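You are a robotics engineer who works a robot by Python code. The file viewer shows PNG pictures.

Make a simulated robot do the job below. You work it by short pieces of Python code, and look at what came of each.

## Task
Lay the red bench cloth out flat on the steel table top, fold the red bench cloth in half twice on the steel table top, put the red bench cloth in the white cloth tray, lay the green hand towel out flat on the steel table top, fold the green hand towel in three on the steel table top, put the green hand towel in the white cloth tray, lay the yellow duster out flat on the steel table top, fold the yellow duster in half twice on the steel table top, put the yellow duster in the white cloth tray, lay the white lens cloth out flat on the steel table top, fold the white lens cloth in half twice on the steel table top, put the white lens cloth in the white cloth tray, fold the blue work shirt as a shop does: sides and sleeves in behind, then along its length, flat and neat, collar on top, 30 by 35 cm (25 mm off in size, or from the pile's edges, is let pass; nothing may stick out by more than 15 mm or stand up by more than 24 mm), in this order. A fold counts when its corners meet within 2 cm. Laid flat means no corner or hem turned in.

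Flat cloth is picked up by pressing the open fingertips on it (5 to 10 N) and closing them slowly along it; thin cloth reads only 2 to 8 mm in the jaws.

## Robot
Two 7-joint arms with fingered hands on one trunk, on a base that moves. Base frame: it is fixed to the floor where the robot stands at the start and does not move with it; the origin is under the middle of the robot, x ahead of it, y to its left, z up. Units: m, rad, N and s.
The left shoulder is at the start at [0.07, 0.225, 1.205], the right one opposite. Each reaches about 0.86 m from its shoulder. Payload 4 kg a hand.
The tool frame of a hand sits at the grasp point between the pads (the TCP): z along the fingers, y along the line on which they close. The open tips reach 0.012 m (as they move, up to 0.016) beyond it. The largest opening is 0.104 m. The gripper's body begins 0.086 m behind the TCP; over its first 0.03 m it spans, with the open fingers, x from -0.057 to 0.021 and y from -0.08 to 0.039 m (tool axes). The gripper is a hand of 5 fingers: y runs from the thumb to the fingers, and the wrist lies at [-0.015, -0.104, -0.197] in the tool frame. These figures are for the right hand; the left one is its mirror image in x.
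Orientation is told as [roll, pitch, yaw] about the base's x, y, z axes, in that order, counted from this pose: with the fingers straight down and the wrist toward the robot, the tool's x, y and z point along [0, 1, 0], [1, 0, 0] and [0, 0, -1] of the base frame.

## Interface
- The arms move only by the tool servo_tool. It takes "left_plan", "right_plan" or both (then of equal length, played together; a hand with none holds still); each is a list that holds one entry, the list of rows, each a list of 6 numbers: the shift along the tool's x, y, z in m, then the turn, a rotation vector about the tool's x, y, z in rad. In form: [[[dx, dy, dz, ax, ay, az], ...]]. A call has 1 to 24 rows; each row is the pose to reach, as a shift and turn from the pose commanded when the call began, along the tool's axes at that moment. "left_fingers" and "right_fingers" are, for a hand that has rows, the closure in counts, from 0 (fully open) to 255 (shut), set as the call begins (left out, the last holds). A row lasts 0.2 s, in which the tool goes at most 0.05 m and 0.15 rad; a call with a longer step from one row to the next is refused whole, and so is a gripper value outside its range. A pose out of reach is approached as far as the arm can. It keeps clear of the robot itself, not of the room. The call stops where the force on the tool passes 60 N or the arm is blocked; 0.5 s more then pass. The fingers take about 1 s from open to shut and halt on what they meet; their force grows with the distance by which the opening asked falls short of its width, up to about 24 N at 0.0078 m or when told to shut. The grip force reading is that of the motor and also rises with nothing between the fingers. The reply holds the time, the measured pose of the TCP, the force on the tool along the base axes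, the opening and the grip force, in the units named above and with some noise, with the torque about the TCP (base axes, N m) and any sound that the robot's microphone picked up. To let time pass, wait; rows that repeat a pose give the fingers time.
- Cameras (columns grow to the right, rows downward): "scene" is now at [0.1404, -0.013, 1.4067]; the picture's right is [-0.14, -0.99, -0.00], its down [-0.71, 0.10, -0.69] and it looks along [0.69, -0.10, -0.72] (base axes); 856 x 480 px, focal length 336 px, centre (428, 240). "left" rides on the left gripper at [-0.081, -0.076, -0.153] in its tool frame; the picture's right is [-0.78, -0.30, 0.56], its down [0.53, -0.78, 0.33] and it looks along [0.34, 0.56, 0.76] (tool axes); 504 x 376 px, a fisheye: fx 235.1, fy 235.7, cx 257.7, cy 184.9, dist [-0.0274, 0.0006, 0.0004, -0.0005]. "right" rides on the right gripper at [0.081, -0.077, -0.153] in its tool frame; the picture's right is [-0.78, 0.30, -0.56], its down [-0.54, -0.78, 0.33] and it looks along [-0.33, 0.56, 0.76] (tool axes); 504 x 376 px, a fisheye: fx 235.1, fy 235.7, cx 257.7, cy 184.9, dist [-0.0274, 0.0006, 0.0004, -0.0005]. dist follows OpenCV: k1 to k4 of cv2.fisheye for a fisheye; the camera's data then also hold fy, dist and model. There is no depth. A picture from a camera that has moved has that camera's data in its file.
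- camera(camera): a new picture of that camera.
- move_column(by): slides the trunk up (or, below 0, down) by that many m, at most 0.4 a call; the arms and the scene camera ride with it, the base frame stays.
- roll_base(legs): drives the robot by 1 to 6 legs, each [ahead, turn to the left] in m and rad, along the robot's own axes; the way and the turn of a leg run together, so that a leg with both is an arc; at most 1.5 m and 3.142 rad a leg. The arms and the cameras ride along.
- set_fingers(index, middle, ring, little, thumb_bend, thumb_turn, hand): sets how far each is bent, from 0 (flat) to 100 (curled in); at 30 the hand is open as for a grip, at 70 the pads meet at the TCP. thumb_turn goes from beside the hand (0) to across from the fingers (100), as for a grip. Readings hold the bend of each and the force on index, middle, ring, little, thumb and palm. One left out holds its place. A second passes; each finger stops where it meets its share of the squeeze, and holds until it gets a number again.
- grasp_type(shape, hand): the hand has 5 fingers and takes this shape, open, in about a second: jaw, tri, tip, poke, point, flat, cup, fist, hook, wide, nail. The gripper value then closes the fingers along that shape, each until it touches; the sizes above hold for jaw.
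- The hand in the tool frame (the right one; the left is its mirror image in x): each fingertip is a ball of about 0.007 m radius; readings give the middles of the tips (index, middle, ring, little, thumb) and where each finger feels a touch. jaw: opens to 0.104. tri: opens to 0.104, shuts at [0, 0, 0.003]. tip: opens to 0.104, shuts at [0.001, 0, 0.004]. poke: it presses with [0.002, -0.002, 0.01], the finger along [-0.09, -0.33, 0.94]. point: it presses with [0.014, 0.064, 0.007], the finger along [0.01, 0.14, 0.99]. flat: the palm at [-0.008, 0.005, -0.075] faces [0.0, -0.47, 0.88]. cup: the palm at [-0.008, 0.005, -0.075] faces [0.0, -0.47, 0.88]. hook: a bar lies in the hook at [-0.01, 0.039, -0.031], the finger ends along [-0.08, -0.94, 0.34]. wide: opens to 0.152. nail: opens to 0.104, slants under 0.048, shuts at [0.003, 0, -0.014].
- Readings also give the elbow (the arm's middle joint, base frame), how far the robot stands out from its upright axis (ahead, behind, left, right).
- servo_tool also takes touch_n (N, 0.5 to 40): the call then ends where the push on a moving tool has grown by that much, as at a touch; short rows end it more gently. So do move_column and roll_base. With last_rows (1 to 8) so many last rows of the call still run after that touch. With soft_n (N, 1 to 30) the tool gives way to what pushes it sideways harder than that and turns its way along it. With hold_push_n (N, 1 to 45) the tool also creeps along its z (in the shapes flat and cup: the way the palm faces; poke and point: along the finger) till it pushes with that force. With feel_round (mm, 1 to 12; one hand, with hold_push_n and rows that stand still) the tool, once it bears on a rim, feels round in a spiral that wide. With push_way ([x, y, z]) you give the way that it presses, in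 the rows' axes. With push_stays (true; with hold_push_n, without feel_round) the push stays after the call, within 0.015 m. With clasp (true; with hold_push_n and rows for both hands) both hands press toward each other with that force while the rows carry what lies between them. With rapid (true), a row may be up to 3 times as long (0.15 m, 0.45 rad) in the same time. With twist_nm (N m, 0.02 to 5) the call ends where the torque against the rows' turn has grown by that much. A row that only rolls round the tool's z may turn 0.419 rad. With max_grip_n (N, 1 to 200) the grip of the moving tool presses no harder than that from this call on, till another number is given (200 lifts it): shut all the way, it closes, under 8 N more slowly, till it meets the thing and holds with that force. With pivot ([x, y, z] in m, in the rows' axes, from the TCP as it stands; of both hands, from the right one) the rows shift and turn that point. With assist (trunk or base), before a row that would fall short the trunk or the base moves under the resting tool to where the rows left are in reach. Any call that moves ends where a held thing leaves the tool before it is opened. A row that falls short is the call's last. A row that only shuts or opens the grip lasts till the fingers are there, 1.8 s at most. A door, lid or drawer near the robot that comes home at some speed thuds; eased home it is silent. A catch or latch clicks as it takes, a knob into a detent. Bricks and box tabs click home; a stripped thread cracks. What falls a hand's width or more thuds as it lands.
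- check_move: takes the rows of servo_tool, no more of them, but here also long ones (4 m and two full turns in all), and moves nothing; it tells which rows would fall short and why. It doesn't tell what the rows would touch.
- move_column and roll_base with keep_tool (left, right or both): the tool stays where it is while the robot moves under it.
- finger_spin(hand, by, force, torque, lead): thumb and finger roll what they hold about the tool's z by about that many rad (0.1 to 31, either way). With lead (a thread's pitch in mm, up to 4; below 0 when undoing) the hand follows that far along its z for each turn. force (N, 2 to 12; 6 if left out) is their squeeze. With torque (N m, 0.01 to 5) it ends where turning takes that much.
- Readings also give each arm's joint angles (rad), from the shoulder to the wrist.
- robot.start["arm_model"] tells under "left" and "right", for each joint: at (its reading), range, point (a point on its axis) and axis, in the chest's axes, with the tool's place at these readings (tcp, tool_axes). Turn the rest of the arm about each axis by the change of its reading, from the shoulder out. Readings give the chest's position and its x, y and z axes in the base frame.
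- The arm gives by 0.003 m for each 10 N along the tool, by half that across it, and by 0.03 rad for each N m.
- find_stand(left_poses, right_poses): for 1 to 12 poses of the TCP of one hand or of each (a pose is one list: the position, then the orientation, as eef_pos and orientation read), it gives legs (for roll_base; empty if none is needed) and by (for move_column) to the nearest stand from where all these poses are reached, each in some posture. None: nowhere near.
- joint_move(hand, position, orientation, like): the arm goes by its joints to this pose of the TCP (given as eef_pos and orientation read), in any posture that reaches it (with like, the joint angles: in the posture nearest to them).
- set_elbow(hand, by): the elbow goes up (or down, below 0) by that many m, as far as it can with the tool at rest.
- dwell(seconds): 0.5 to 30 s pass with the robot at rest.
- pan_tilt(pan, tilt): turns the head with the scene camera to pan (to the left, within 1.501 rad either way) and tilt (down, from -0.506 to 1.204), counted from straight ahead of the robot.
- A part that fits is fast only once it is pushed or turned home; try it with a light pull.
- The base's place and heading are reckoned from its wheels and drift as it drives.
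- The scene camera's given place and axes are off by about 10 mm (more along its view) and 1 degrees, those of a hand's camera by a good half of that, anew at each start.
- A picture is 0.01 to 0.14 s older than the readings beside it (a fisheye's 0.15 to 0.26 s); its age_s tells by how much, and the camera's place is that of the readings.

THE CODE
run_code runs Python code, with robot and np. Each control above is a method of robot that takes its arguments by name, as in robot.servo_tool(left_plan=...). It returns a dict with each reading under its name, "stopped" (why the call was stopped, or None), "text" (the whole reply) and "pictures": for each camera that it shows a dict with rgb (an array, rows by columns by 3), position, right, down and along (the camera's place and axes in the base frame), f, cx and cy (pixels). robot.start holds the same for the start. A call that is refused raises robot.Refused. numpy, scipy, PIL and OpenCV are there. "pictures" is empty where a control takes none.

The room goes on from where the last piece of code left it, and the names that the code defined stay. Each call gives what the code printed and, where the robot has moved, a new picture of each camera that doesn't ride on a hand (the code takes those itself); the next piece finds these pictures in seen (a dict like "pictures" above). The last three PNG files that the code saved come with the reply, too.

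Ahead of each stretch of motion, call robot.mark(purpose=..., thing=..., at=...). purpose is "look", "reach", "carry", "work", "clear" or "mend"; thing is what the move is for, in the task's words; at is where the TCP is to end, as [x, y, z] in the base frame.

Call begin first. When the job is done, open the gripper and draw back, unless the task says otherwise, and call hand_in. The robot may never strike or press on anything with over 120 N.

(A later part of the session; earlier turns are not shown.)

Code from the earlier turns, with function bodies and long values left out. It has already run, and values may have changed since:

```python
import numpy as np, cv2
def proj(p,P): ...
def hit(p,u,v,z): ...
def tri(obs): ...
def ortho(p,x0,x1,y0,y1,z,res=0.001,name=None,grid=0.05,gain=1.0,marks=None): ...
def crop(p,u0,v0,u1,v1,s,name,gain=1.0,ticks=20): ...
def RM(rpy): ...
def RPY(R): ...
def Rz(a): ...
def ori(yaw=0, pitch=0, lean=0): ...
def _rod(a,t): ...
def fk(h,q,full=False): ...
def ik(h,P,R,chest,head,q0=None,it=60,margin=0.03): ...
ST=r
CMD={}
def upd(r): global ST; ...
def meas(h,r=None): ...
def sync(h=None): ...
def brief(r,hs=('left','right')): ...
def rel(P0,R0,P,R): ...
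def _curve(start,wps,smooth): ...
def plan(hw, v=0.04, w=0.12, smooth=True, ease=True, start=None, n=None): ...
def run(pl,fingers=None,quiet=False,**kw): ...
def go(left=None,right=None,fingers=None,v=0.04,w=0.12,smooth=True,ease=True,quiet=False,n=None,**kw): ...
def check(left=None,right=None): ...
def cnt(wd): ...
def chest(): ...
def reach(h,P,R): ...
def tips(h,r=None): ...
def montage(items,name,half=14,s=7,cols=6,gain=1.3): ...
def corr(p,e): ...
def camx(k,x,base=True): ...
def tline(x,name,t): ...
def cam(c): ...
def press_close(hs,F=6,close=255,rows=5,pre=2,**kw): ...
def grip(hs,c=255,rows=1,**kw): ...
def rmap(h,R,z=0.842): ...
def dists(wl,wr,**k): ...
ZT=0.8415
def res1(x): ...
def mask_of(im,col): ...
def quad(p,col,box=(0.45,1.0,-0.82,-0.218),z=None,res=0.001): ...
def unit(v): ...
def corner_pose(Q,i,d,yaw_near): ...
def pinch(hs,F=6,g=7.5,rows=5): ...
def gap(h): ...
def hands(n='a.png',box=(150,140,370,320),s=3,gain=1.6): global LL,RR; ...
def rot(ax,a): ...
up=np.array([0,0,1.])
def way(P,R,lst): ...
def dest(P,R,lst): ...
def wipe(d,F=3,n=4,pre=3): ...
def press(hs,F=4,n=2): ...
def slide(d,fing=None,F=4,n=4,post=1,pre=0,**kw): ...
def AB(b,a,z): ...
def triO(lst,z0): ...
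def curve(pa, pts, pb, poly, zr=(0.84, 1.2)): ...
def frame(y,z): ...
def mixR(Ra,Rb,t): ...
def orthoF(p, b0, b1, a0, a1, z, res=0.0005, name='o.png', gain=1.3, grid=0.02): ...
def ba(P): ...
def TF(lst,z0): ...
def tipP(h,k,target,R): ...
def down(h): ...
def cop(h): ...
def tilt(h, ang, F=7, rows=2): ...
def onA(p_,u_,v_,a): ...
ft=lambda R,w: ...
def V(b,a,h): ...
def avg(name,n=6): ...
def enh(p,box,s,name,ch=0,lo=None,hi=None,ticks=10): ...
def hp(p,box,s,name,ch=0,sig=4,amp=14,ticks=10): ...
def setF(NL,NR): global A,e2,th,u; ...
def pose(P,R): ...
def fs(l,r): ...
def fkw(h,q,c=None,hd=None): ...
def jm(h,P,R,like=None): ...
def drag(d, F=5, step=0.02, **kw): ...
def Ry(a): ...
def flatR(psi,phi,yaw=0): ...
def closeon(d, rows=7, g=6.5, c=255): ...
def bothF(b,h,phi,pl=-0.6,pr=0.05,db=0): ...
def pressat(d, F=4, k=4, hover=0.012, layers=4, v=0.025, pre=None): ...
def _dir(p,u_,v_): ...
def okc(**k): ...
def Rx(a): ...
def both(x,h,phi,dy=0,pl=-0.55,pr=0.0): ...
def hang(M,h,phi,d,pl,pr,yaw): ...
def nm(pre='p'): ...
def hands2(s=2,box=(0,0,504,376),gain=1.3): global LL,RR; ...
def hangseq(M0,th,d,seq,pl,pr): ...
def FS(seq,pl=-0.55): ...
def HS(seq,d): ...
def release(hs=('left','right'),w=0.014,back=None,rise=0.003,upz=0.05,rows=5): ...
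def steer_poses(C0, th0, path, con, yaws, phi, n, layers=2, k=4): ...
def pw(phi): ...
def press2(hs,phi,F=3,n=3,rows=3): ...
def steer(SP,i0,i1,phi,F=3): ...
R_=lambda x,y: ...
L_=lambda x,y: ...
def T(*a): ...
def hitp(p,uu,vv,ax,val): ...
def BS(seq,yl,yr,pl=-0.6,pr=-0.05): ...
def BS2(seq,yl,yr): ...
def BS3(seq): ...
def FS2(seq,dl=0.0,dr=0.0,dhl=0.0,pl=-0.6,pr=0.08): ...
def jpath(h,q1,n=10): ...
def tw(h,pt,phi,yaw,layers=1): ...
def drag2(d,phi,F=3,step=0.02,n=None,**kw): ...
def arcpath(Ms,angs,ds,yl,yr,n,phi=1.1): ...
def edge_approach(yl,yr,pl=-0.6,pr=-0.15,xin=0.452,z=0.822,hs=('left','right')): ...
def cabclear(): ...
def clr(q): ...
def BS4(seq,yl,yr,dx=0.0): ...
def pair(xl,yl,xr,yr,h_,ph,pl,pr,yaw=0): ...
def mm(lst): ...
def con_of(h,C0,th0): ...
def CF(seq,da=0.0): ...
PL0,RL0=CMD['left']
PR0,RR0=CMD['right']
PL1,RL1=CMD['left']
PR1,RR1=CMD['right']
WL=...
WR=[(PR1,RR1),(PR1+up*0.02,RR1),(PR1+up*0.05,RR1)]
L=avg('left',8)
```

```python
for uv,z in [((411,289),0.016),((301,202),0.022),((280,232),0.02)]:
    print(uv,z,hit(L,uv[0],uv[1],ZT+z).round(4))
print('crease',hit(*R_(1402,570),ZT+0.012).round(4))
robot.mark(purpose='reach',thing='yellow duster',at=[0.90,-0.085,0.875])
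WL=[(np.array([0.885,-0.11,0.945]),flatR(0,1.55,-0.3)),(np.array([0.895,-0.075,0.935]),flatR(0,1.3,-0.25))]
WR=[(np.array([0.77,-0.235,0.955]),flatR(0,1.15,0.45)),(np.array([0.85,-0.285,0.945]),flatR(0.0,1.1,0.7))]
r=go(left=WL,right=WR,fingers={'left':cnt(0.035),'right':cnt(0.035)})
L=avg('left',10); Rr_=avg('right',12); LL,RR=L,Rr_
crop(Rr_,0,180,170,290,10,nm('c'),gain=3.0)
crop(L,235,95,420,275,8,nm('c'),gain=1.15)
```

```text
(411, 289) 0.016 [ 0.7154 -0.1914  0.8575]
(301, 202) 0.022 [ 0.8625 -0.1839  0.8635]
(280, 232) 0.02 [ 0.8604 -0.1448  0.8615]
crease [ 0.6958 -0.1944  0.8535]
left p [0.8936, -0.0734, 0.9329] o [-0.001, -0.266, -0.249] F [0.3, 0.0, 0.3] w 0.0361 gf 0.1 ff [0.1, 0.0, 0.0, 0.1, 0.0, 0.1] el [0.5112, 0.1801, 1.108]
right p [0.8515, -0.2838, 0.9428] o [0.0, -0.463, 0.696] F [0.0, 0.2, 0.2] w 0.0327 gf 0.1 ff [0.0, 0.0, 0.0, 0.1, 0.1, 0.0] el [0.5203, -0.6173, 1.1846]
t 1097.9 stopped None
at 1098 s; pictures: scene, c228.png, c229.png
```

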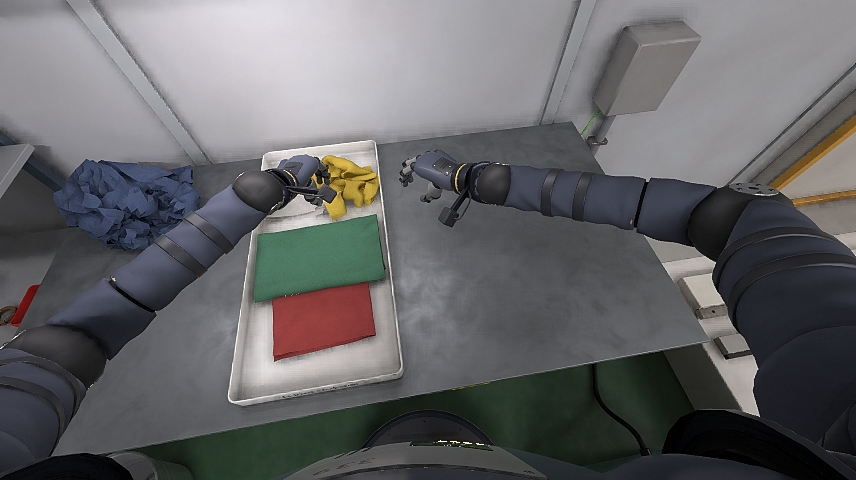

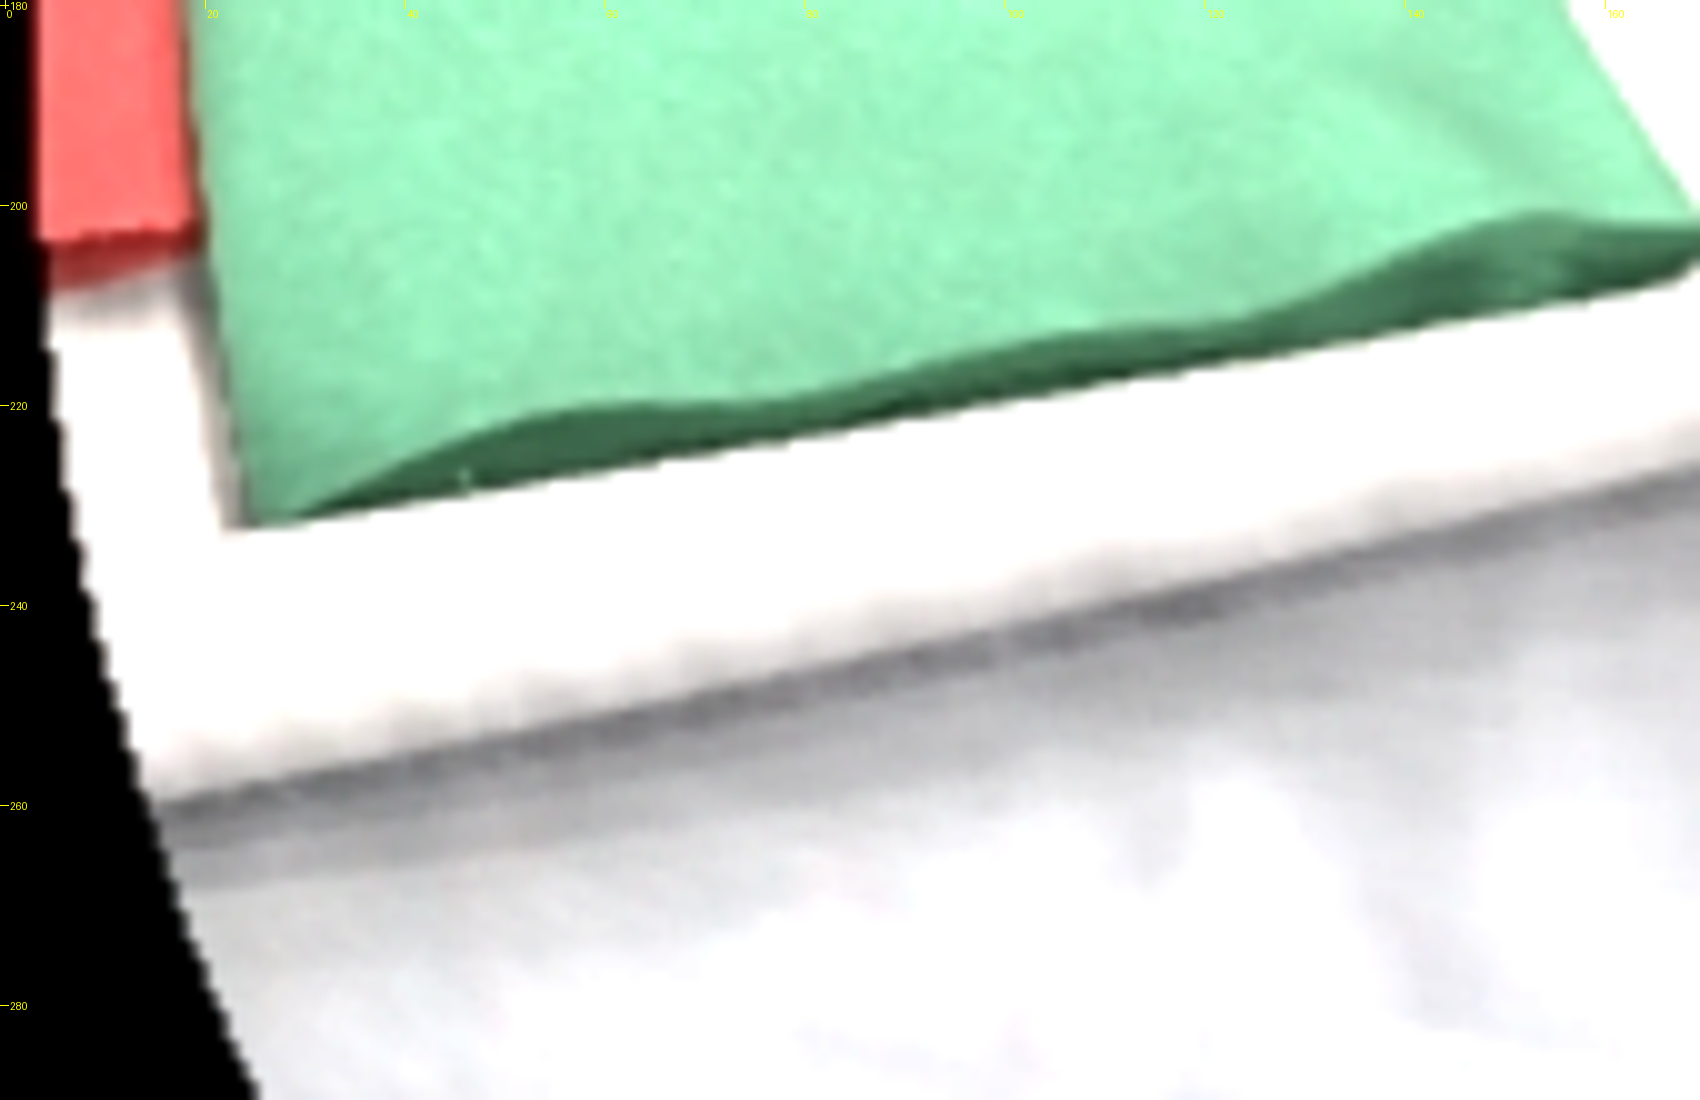

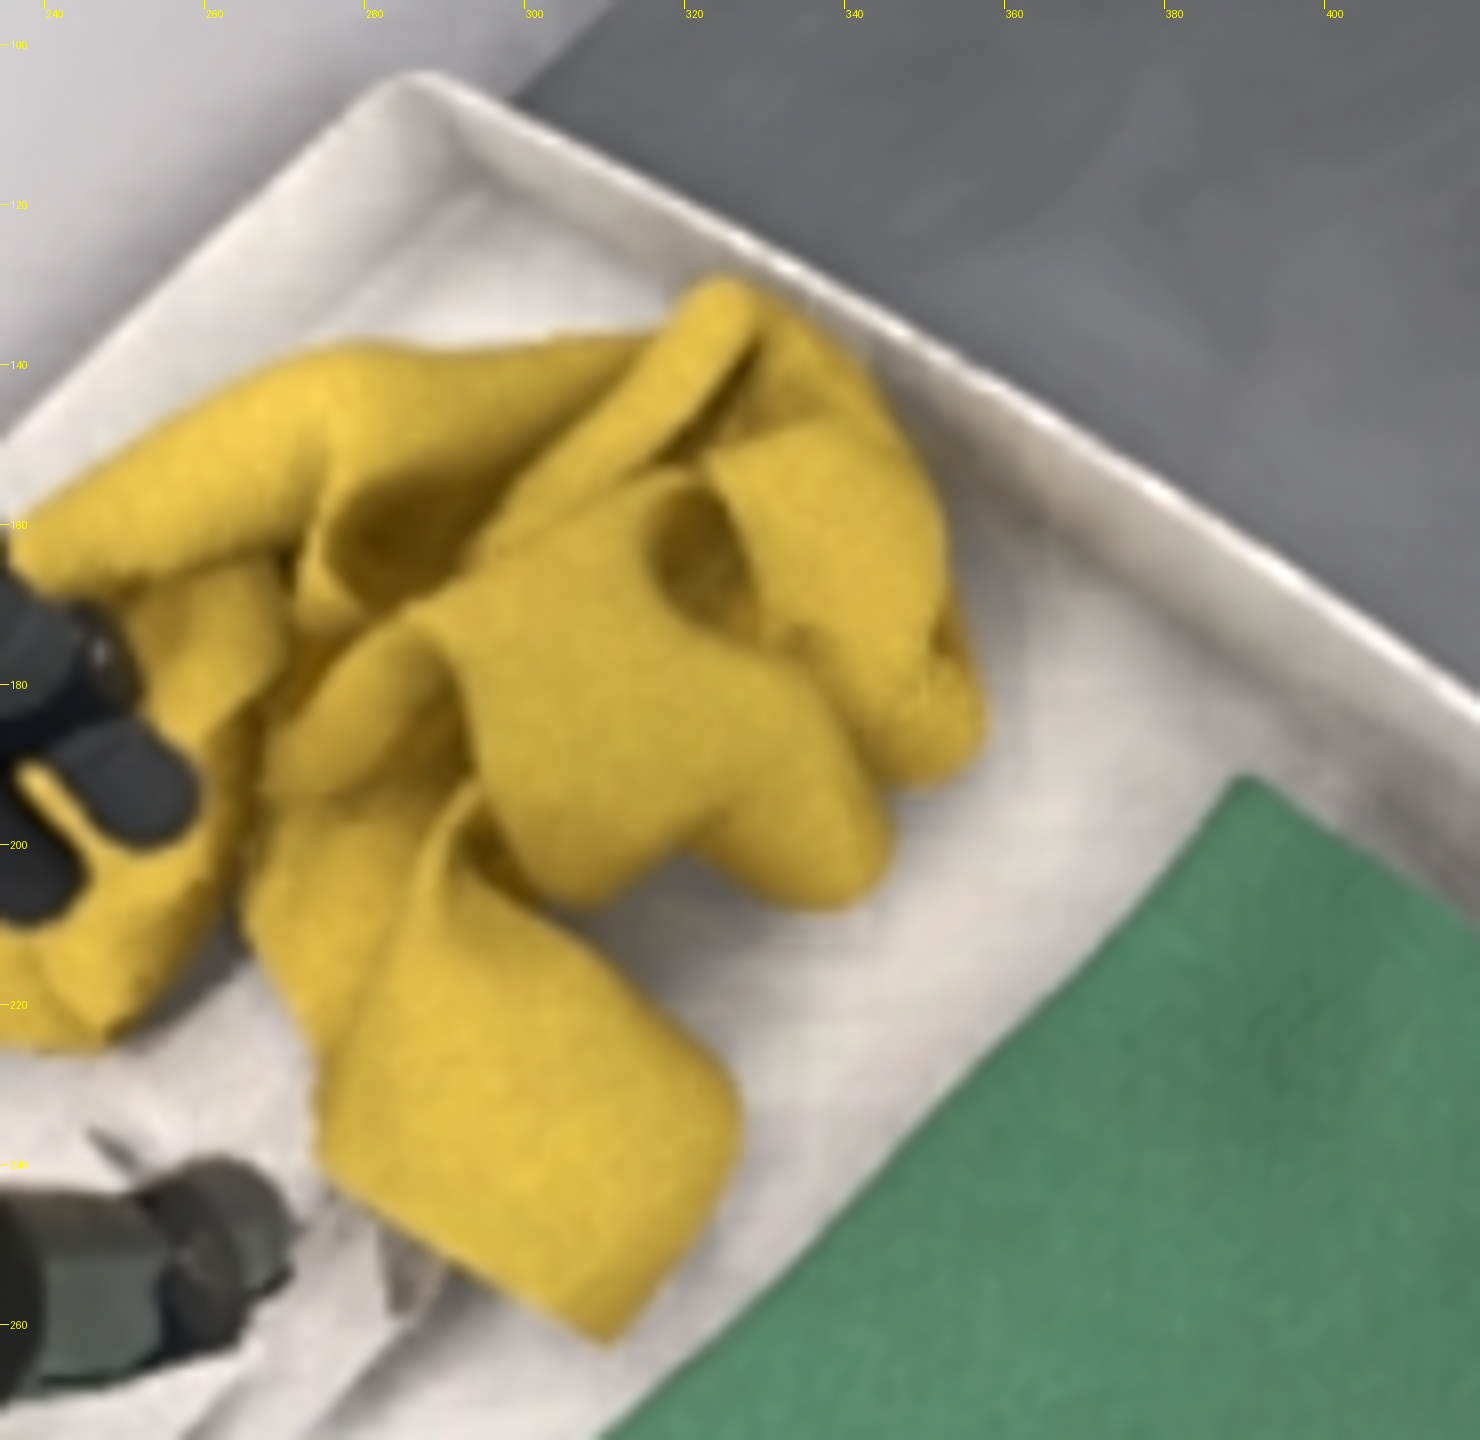

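```python
crop(Rr_,125,105,255,215,12,nm('c'),gain=1.6)
S=avg('scene',10); crop(S,295,145,390,230,13,nm('c'),gain=1.05)
```

```text
at 1098 s; pictures: c230.png, c231.png
```

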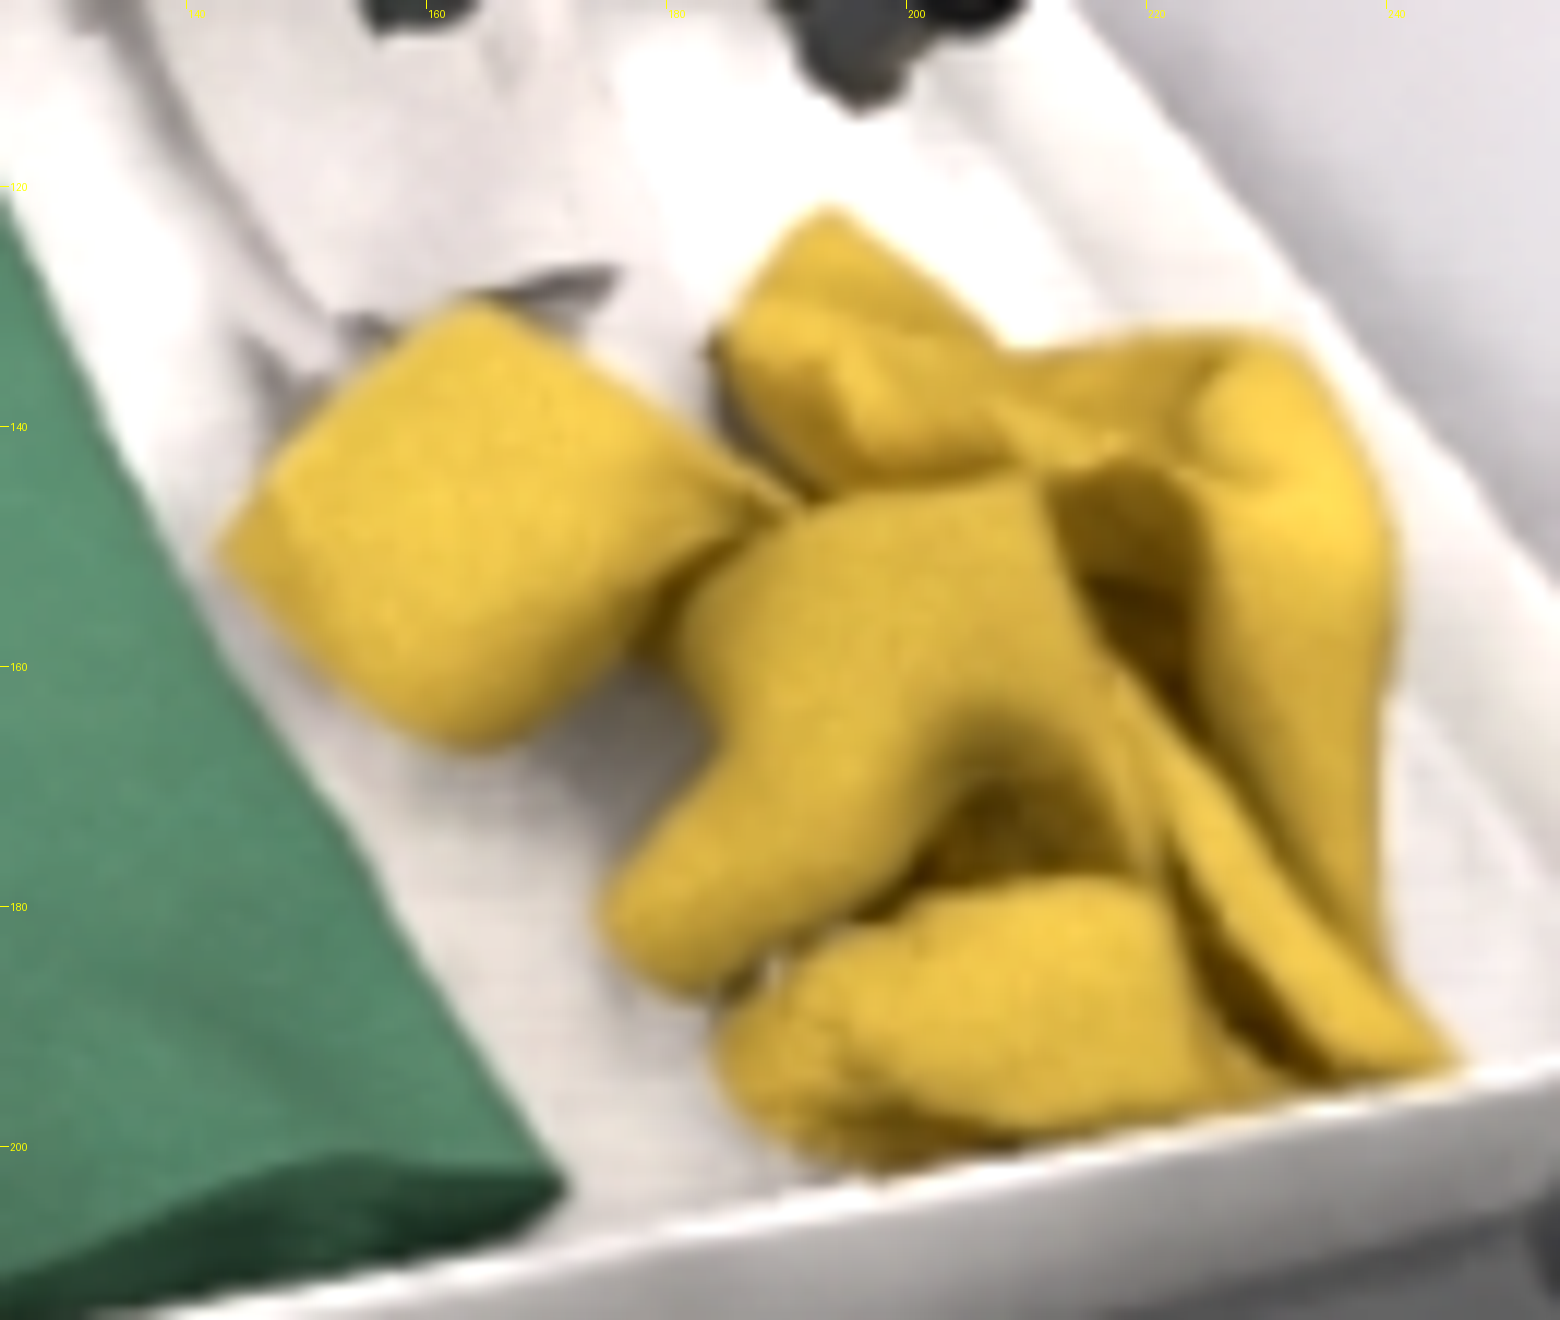

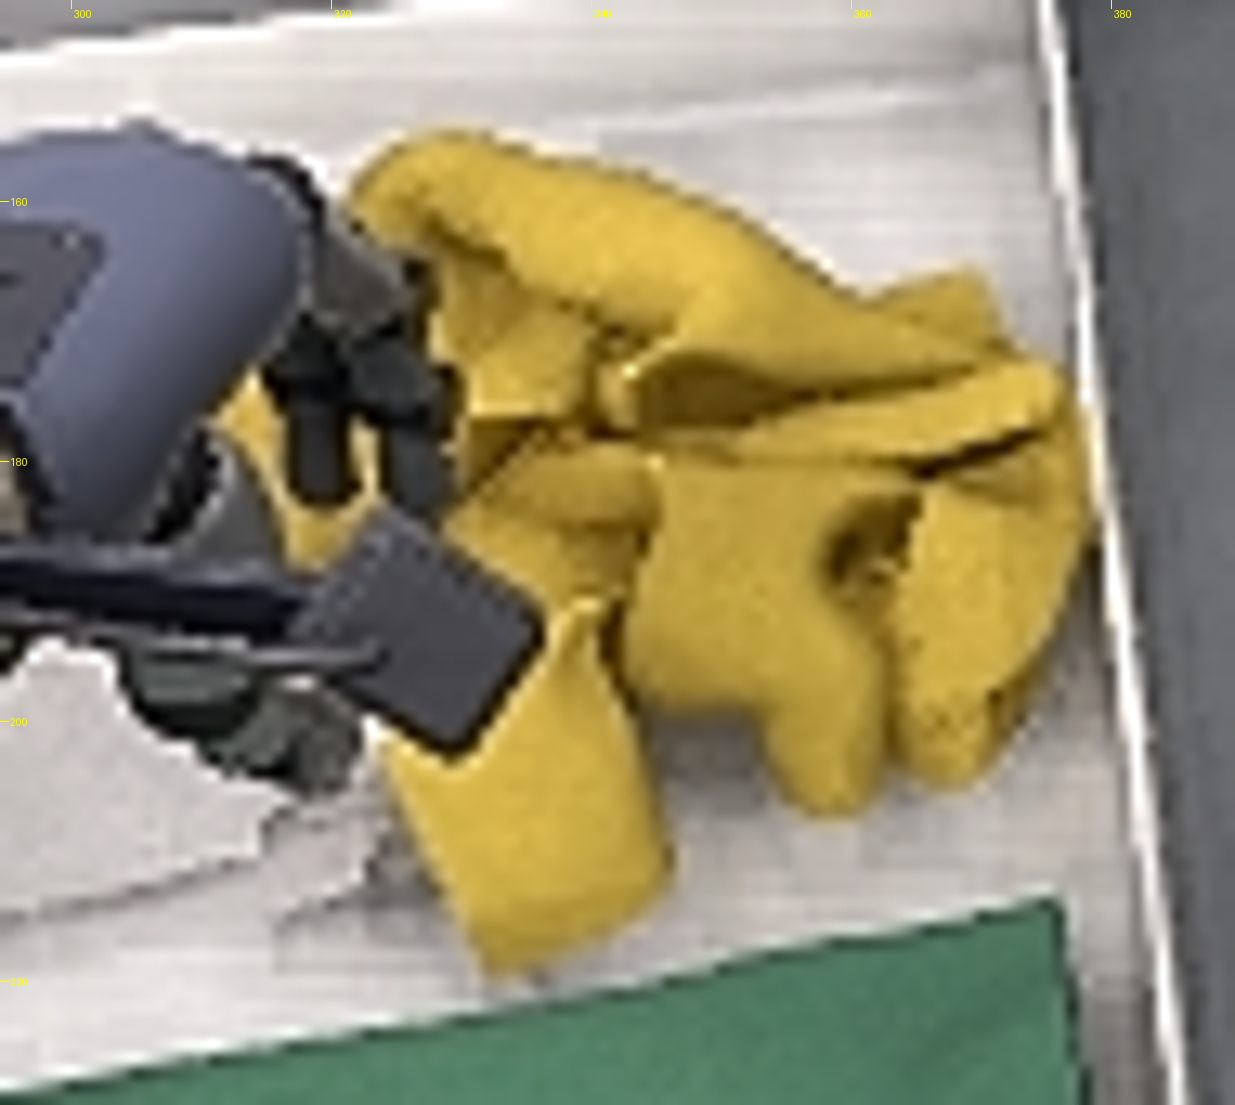

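```python
print('near tip'); T((L,310,263),(Rr_,142,150),(S,332,220))
print('near hem top'); T((L,275,240),(Rr_,164,129))
print('near right'); T((L,327,234),(Rr_,163,167),(S,346,212))
print('ridge'); T((L,294,193),(Rr_,190,147),(S,340,191))
print('C2'); T((L,288,171),(Rr_,211,144),(S,345,180))
print('C3'); T((L,323,152),(Rr_,221,178),(S,366,182))
print('C3b'); T((L,339,147),(Rr_,226,196))
print('C3c'); T((L,331,174),(Rr_,200,179))
```

```text
near tip
[ 0.8763 -0.0768  0.845 ] [0.0002, 0.0, 0.0002]
near hem top
[ 0.9041 -0.0668  0.8795] [0.0002, 0.0002]
near right
[ 0.8959 -0.111   0.8434] [0.004, 0.0033, 0.0008]
ridge
[ 0.9294 -0.1099  0.8852] [0.0035, 0.0017, 0.0034]
C2
[ 0.9459 -0.124   0.9034] [0.0021, 0.0016, 0.0012]
C3
[ 0.9531 -0.1697  0.8804] [0.0008, 0.0004, 0.0007]
C3b
[ 0.9579 -0.1911  0.8647] [0.0016, 0.0016]
C3c
[ 0.9296 -0.1574  0.8672] [0.0008, 0.0008]
at 1098 s; pictures: none, as the robot has not moved
```

```python
Rl=flatR(0,1.5,0.15); Pg=np.array([0.894,-0.086,0.866])
WL=[(Pg+np.array([0.0,0.003,0.035]),flatR(0,1.45,0.05)),(Pg,Rl)]
WR=[(np.array([0.80,-0.40,0.97]),flatR(0,1.0,0.6)),(np.array([0.76,-0.52,0.98]),flatR(0,0.9,0.5))]
r=go(left=WL,right=WR,fingers={'left':cnt(0.036),'right':cnt(0.05)})
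print(tips('left')[[0,1,4]].round(4))
L=avg('left',4); crop(L,190,130,380,300,7,nm('c'),gain=1.3)
```

```text
left p [0.894, -0.0838, 0.8641] o [0.001, -0.064, 0.147] F [0.7, 0.1, 0.8] w 0.0361 gf 0.1 ff [0.0, 0.0, 0.0, 0.0, 0.0, 0.0] el [0.5293, 0.1023, 1.0802]
right p [0.7597, -0.5174, 0.9801] o [0.002, -0.666, 0.502] F [0.2, -0.5, 0.7] w 0.0478 gf 0.1 ff [0.1, 0.0, 0.0, 0.0, 0.0, 0.0] el [0.3143, -0.7329, 1.1792]
t 1100.1 stopped None 
[[ 0.9187 -0.0892  0.8612]
 [ 0.9183 -0.0713  0.8621]
 [ 0.8691 -0.087   0.8588]]
at 1100 s; pictures: scene, c232.png
```

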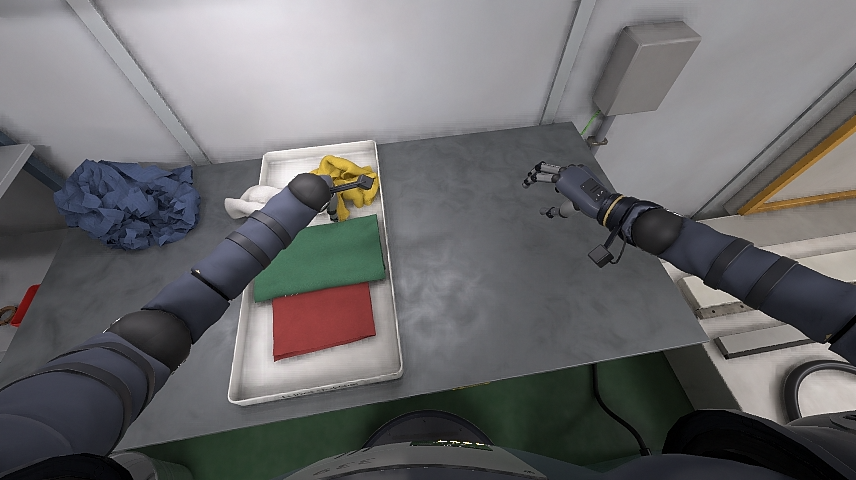

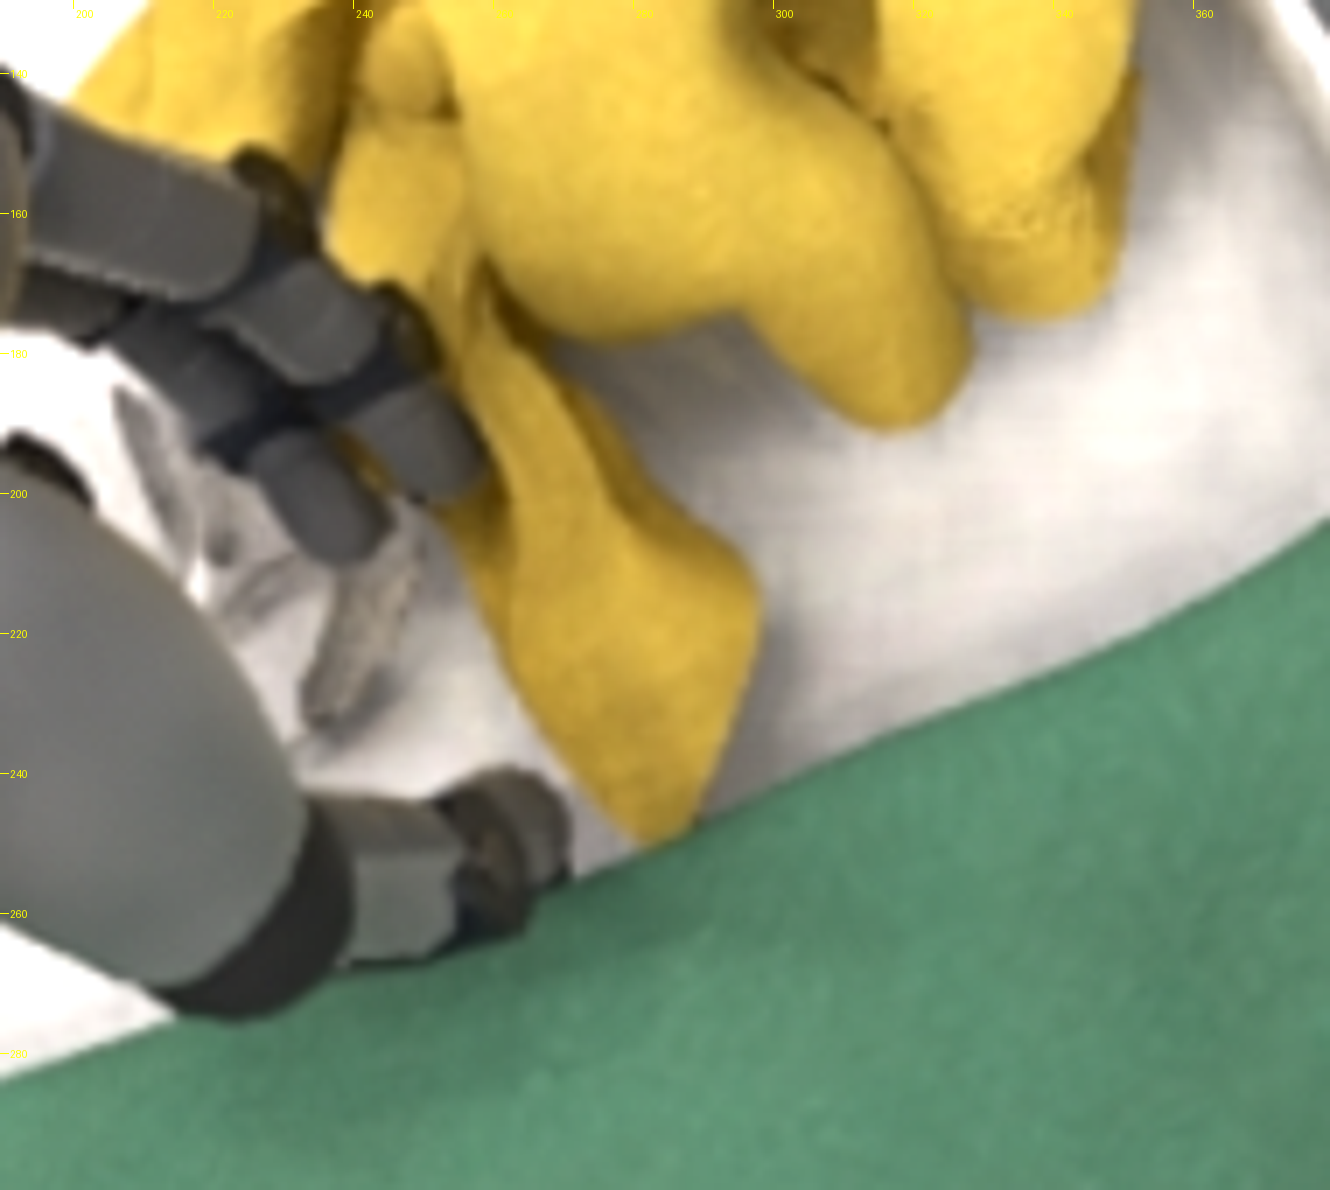

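```python
S=avg('scene',8); crop(S,305,170,385,230,13,nm('c'),gain=1.1)
for uv,z in [((283,250),0.006),((298,214),0.006),((262,228),0.012),((252,202),0.008),((280,215),0.025)]:
    print(uv,hit(L,uv[0],uv[1],ZT+z).round(4))
```

```text
(283, 250) [ 0.8649 -0.1001  0.8475]
(298, 214) [ 0.8898 -0.1204  0.8475]
(262, 228) [ 0.8882 -0.0875  0.8535]
(252, 202) [ 0.9196 -0.079   0.8495]
(280, 215) [ 0.886  -0.1132  0.8665]
at 1100 s; pictures: c233.png
```

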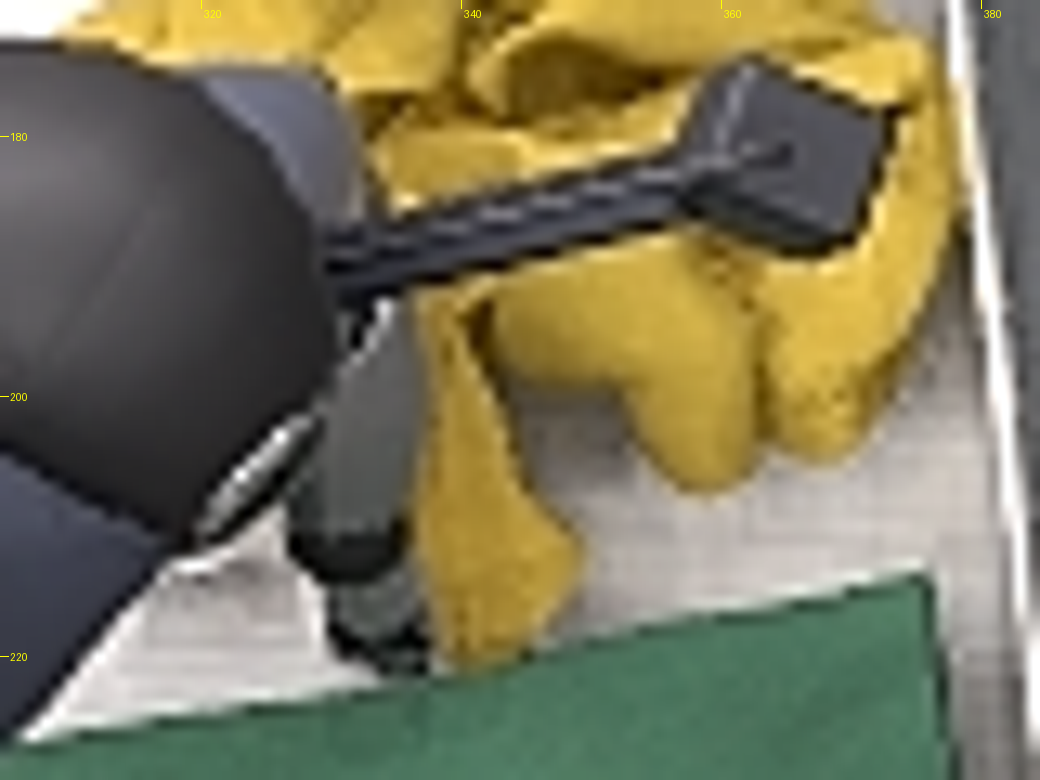

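```python
P0,R0=meas('left'); Rl=flatR(0,1.5,-1.2)
r=go(left=[(P0+np.array([0.002,0,0.03]),R0),(np.array([0.888,-0.097,0.905]),Rl)],fingers={'left':cnt(0.04)})
L=avg('left',4); Rr_=avg('right',4); S=avg('scene',4); crop(L,190,130,380,320,6,nm('c'),gain=1.3); crop(S,305,170,385,230,13,nm('c'),gain=1.1)
```

```text
left p [0.8871, -0.0967, 0.9022] o [-0.002, -0.07, -1.206] F [0.3, -0.1, -0.4] w 0.0401 gf 0.1 ff [0.0, 0.0, 0.0, 0.0, 0.1, 0.0] el [0.5751, 0.1365, 1.14]
t 1103.5 stopped None
at 1104 s; pictures: scene, c234.png, c235.png
```

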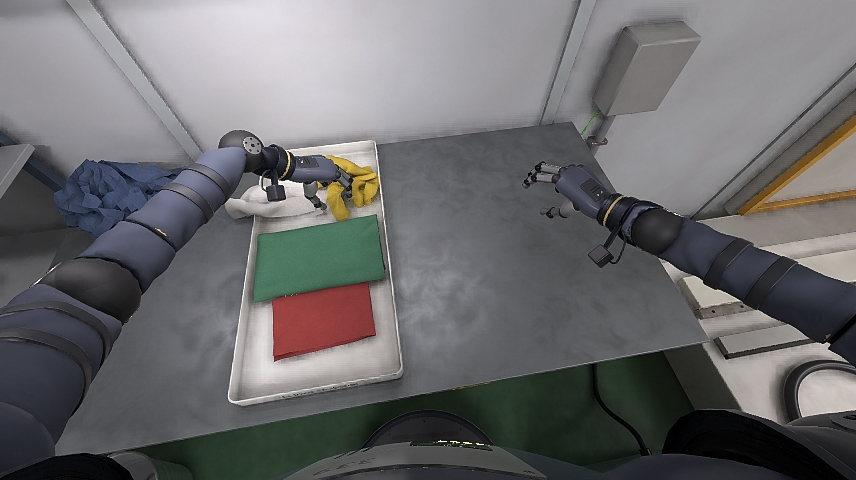

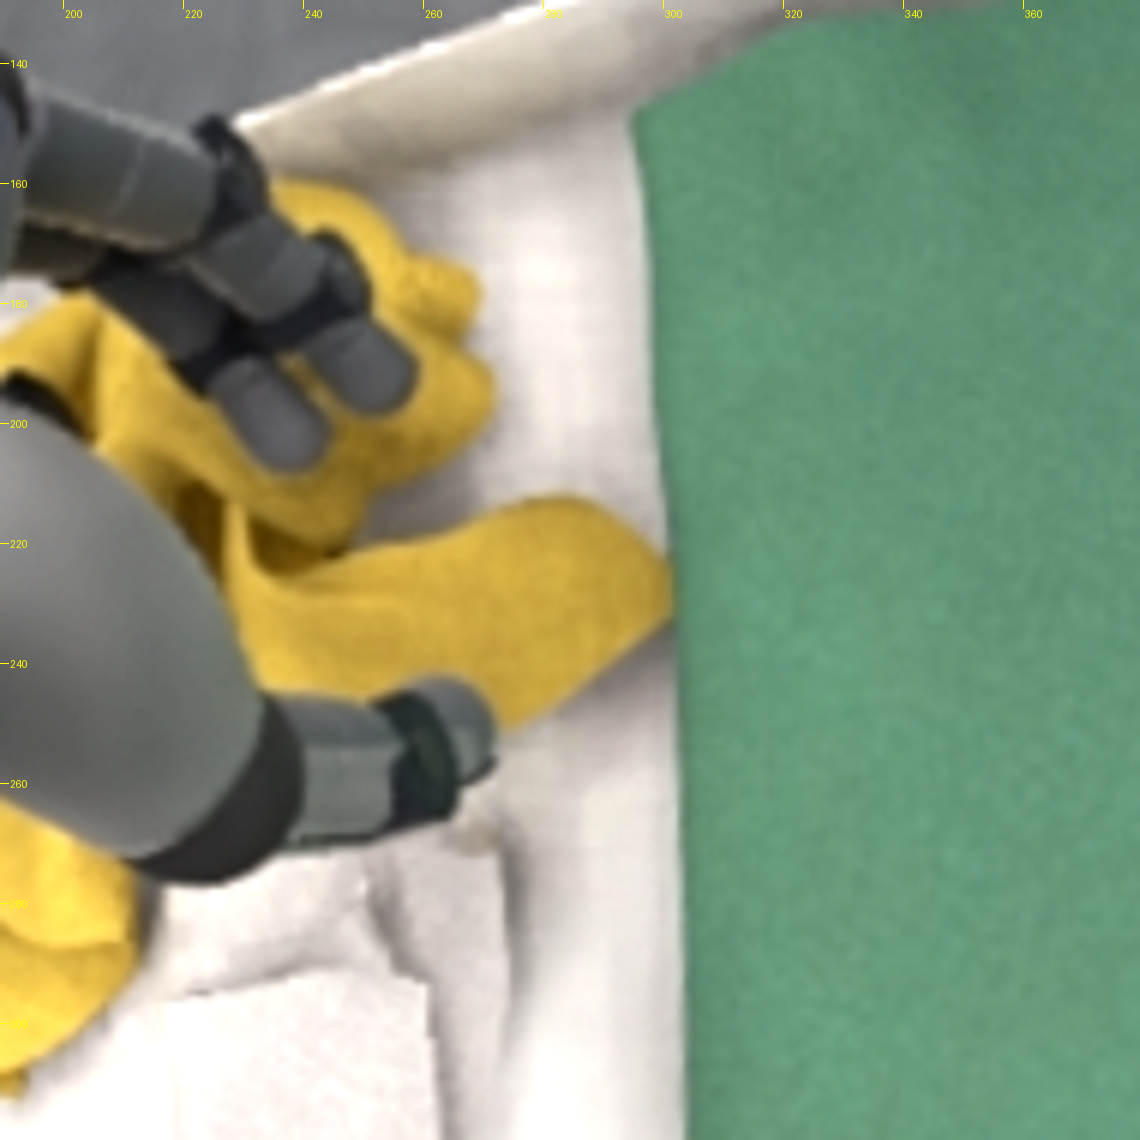

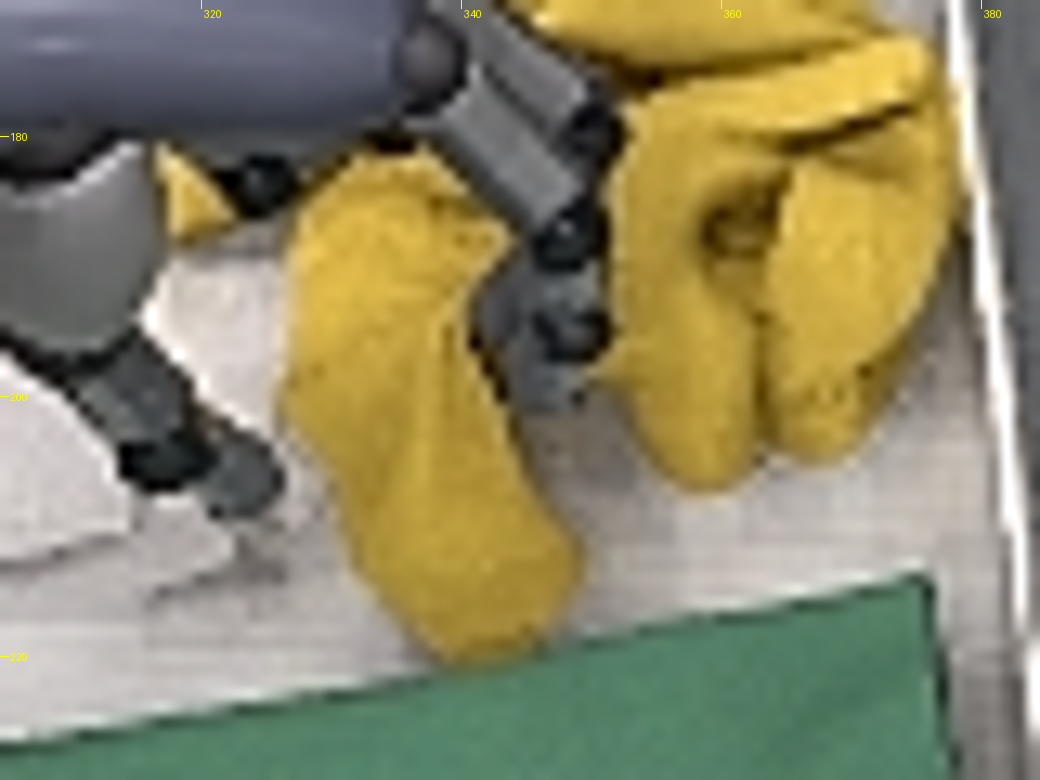

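```python
r=go(left=[(np.array([0.884,-0.100,0.875]),Rl),(np.array([0.884,-0.100,0.8585]),Rl)],v=0.02)
print(tips('left')[[0,1,4]].round(4))
r=closeon({'left':[[0.884,-0.100,0.8575]]},rows=7,g=6.5)
L=avg('left',4); crop(L,190,130,380,320,6,nm('c'),gain=1.3)
```

```text
left p [0.8818, -0.101, 0.8575] o [-0.002, -0.07, -1.204] F [-0.8, 0.7, 3.8] w 0.0403 gf 0.0 ff [0.0, 0.1, 0.0, 0.0, 4.0, 0.0] el [0.5746, 0.1159, 1.1265]
t 1104.9 stopped None 
[[ 0.883  -0.1296  0.8548]
 [ 0.9002 -0.1227  0.855 ]
 [ 0.8713 -0.0751  0.8526]]
left p [0.8823, -0.1001, 0.8581] o [-0.002, -0.07, -1.204] F [-0.7, 0.7, 5.0] w 0.0 gf 6.8 ff [0.0, 0.0, 0.0, 0.0, 4.1, 0.1] el [0.5744, 0.1131, 1.1264]
t 1107.2 stopped None 
left gap [0.0151, 0.015]
at 1107 s; pictures: scene, c236.png
```

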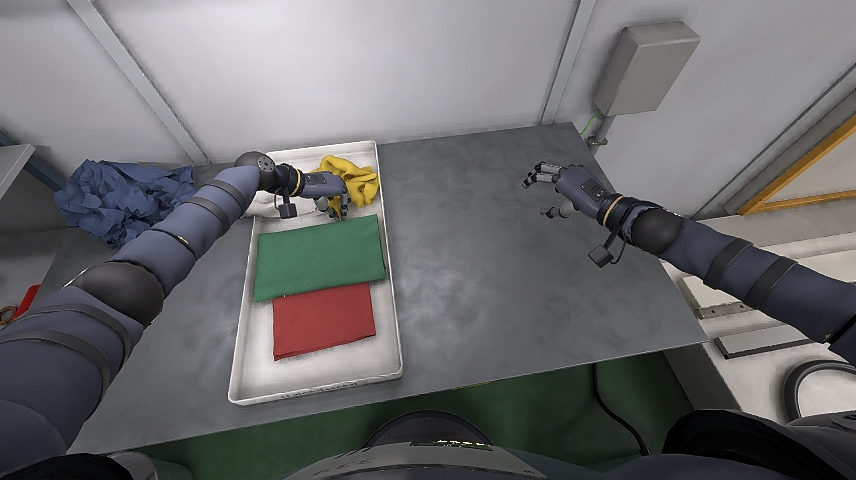

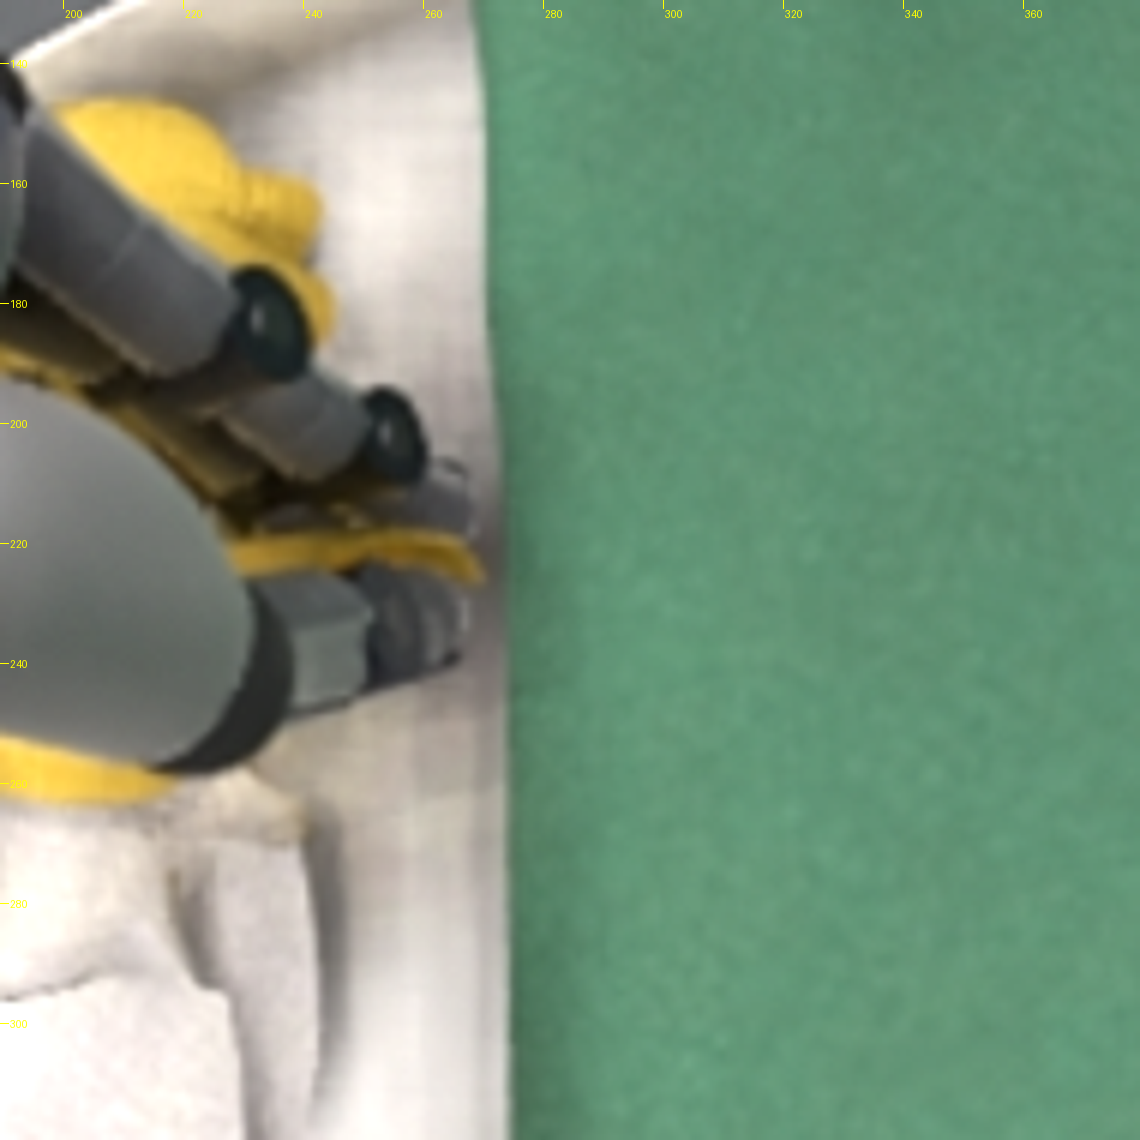

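```python
robot.mark(purpose='carry',thing='yellow duster',at=[0.75,-0.38,1.25])
WL=[(np.array([0.895,-0.10,0.91]),Rl),(np.array([0.935,-0.115,1.02]),flatR(0,1.25,-1.05)),(np.array([0.925,-0.17,1.13]),flatR(0,1.0,-0.9))]
print(okc(left=WL))
r=go(left=WL,v=0.03); print(gap('left'))
hands2(s=1.9,gain=1.2)
```

```text
True
left p [0.926, -0.167, 1.1273] o [-0.007, -0.566, -0.902] F [0.2, 0.4, -0.4] w 0.0 gf 6.4 ff [0.1, 0.1, 0.0, 0.0, 0.1, 0.0] el [0.5714, 0.1699, 1.1649]
t 1110.3 stopped None 
[0.0153, 0.013]
at 1111 s; pictures: scene, h237.png
```

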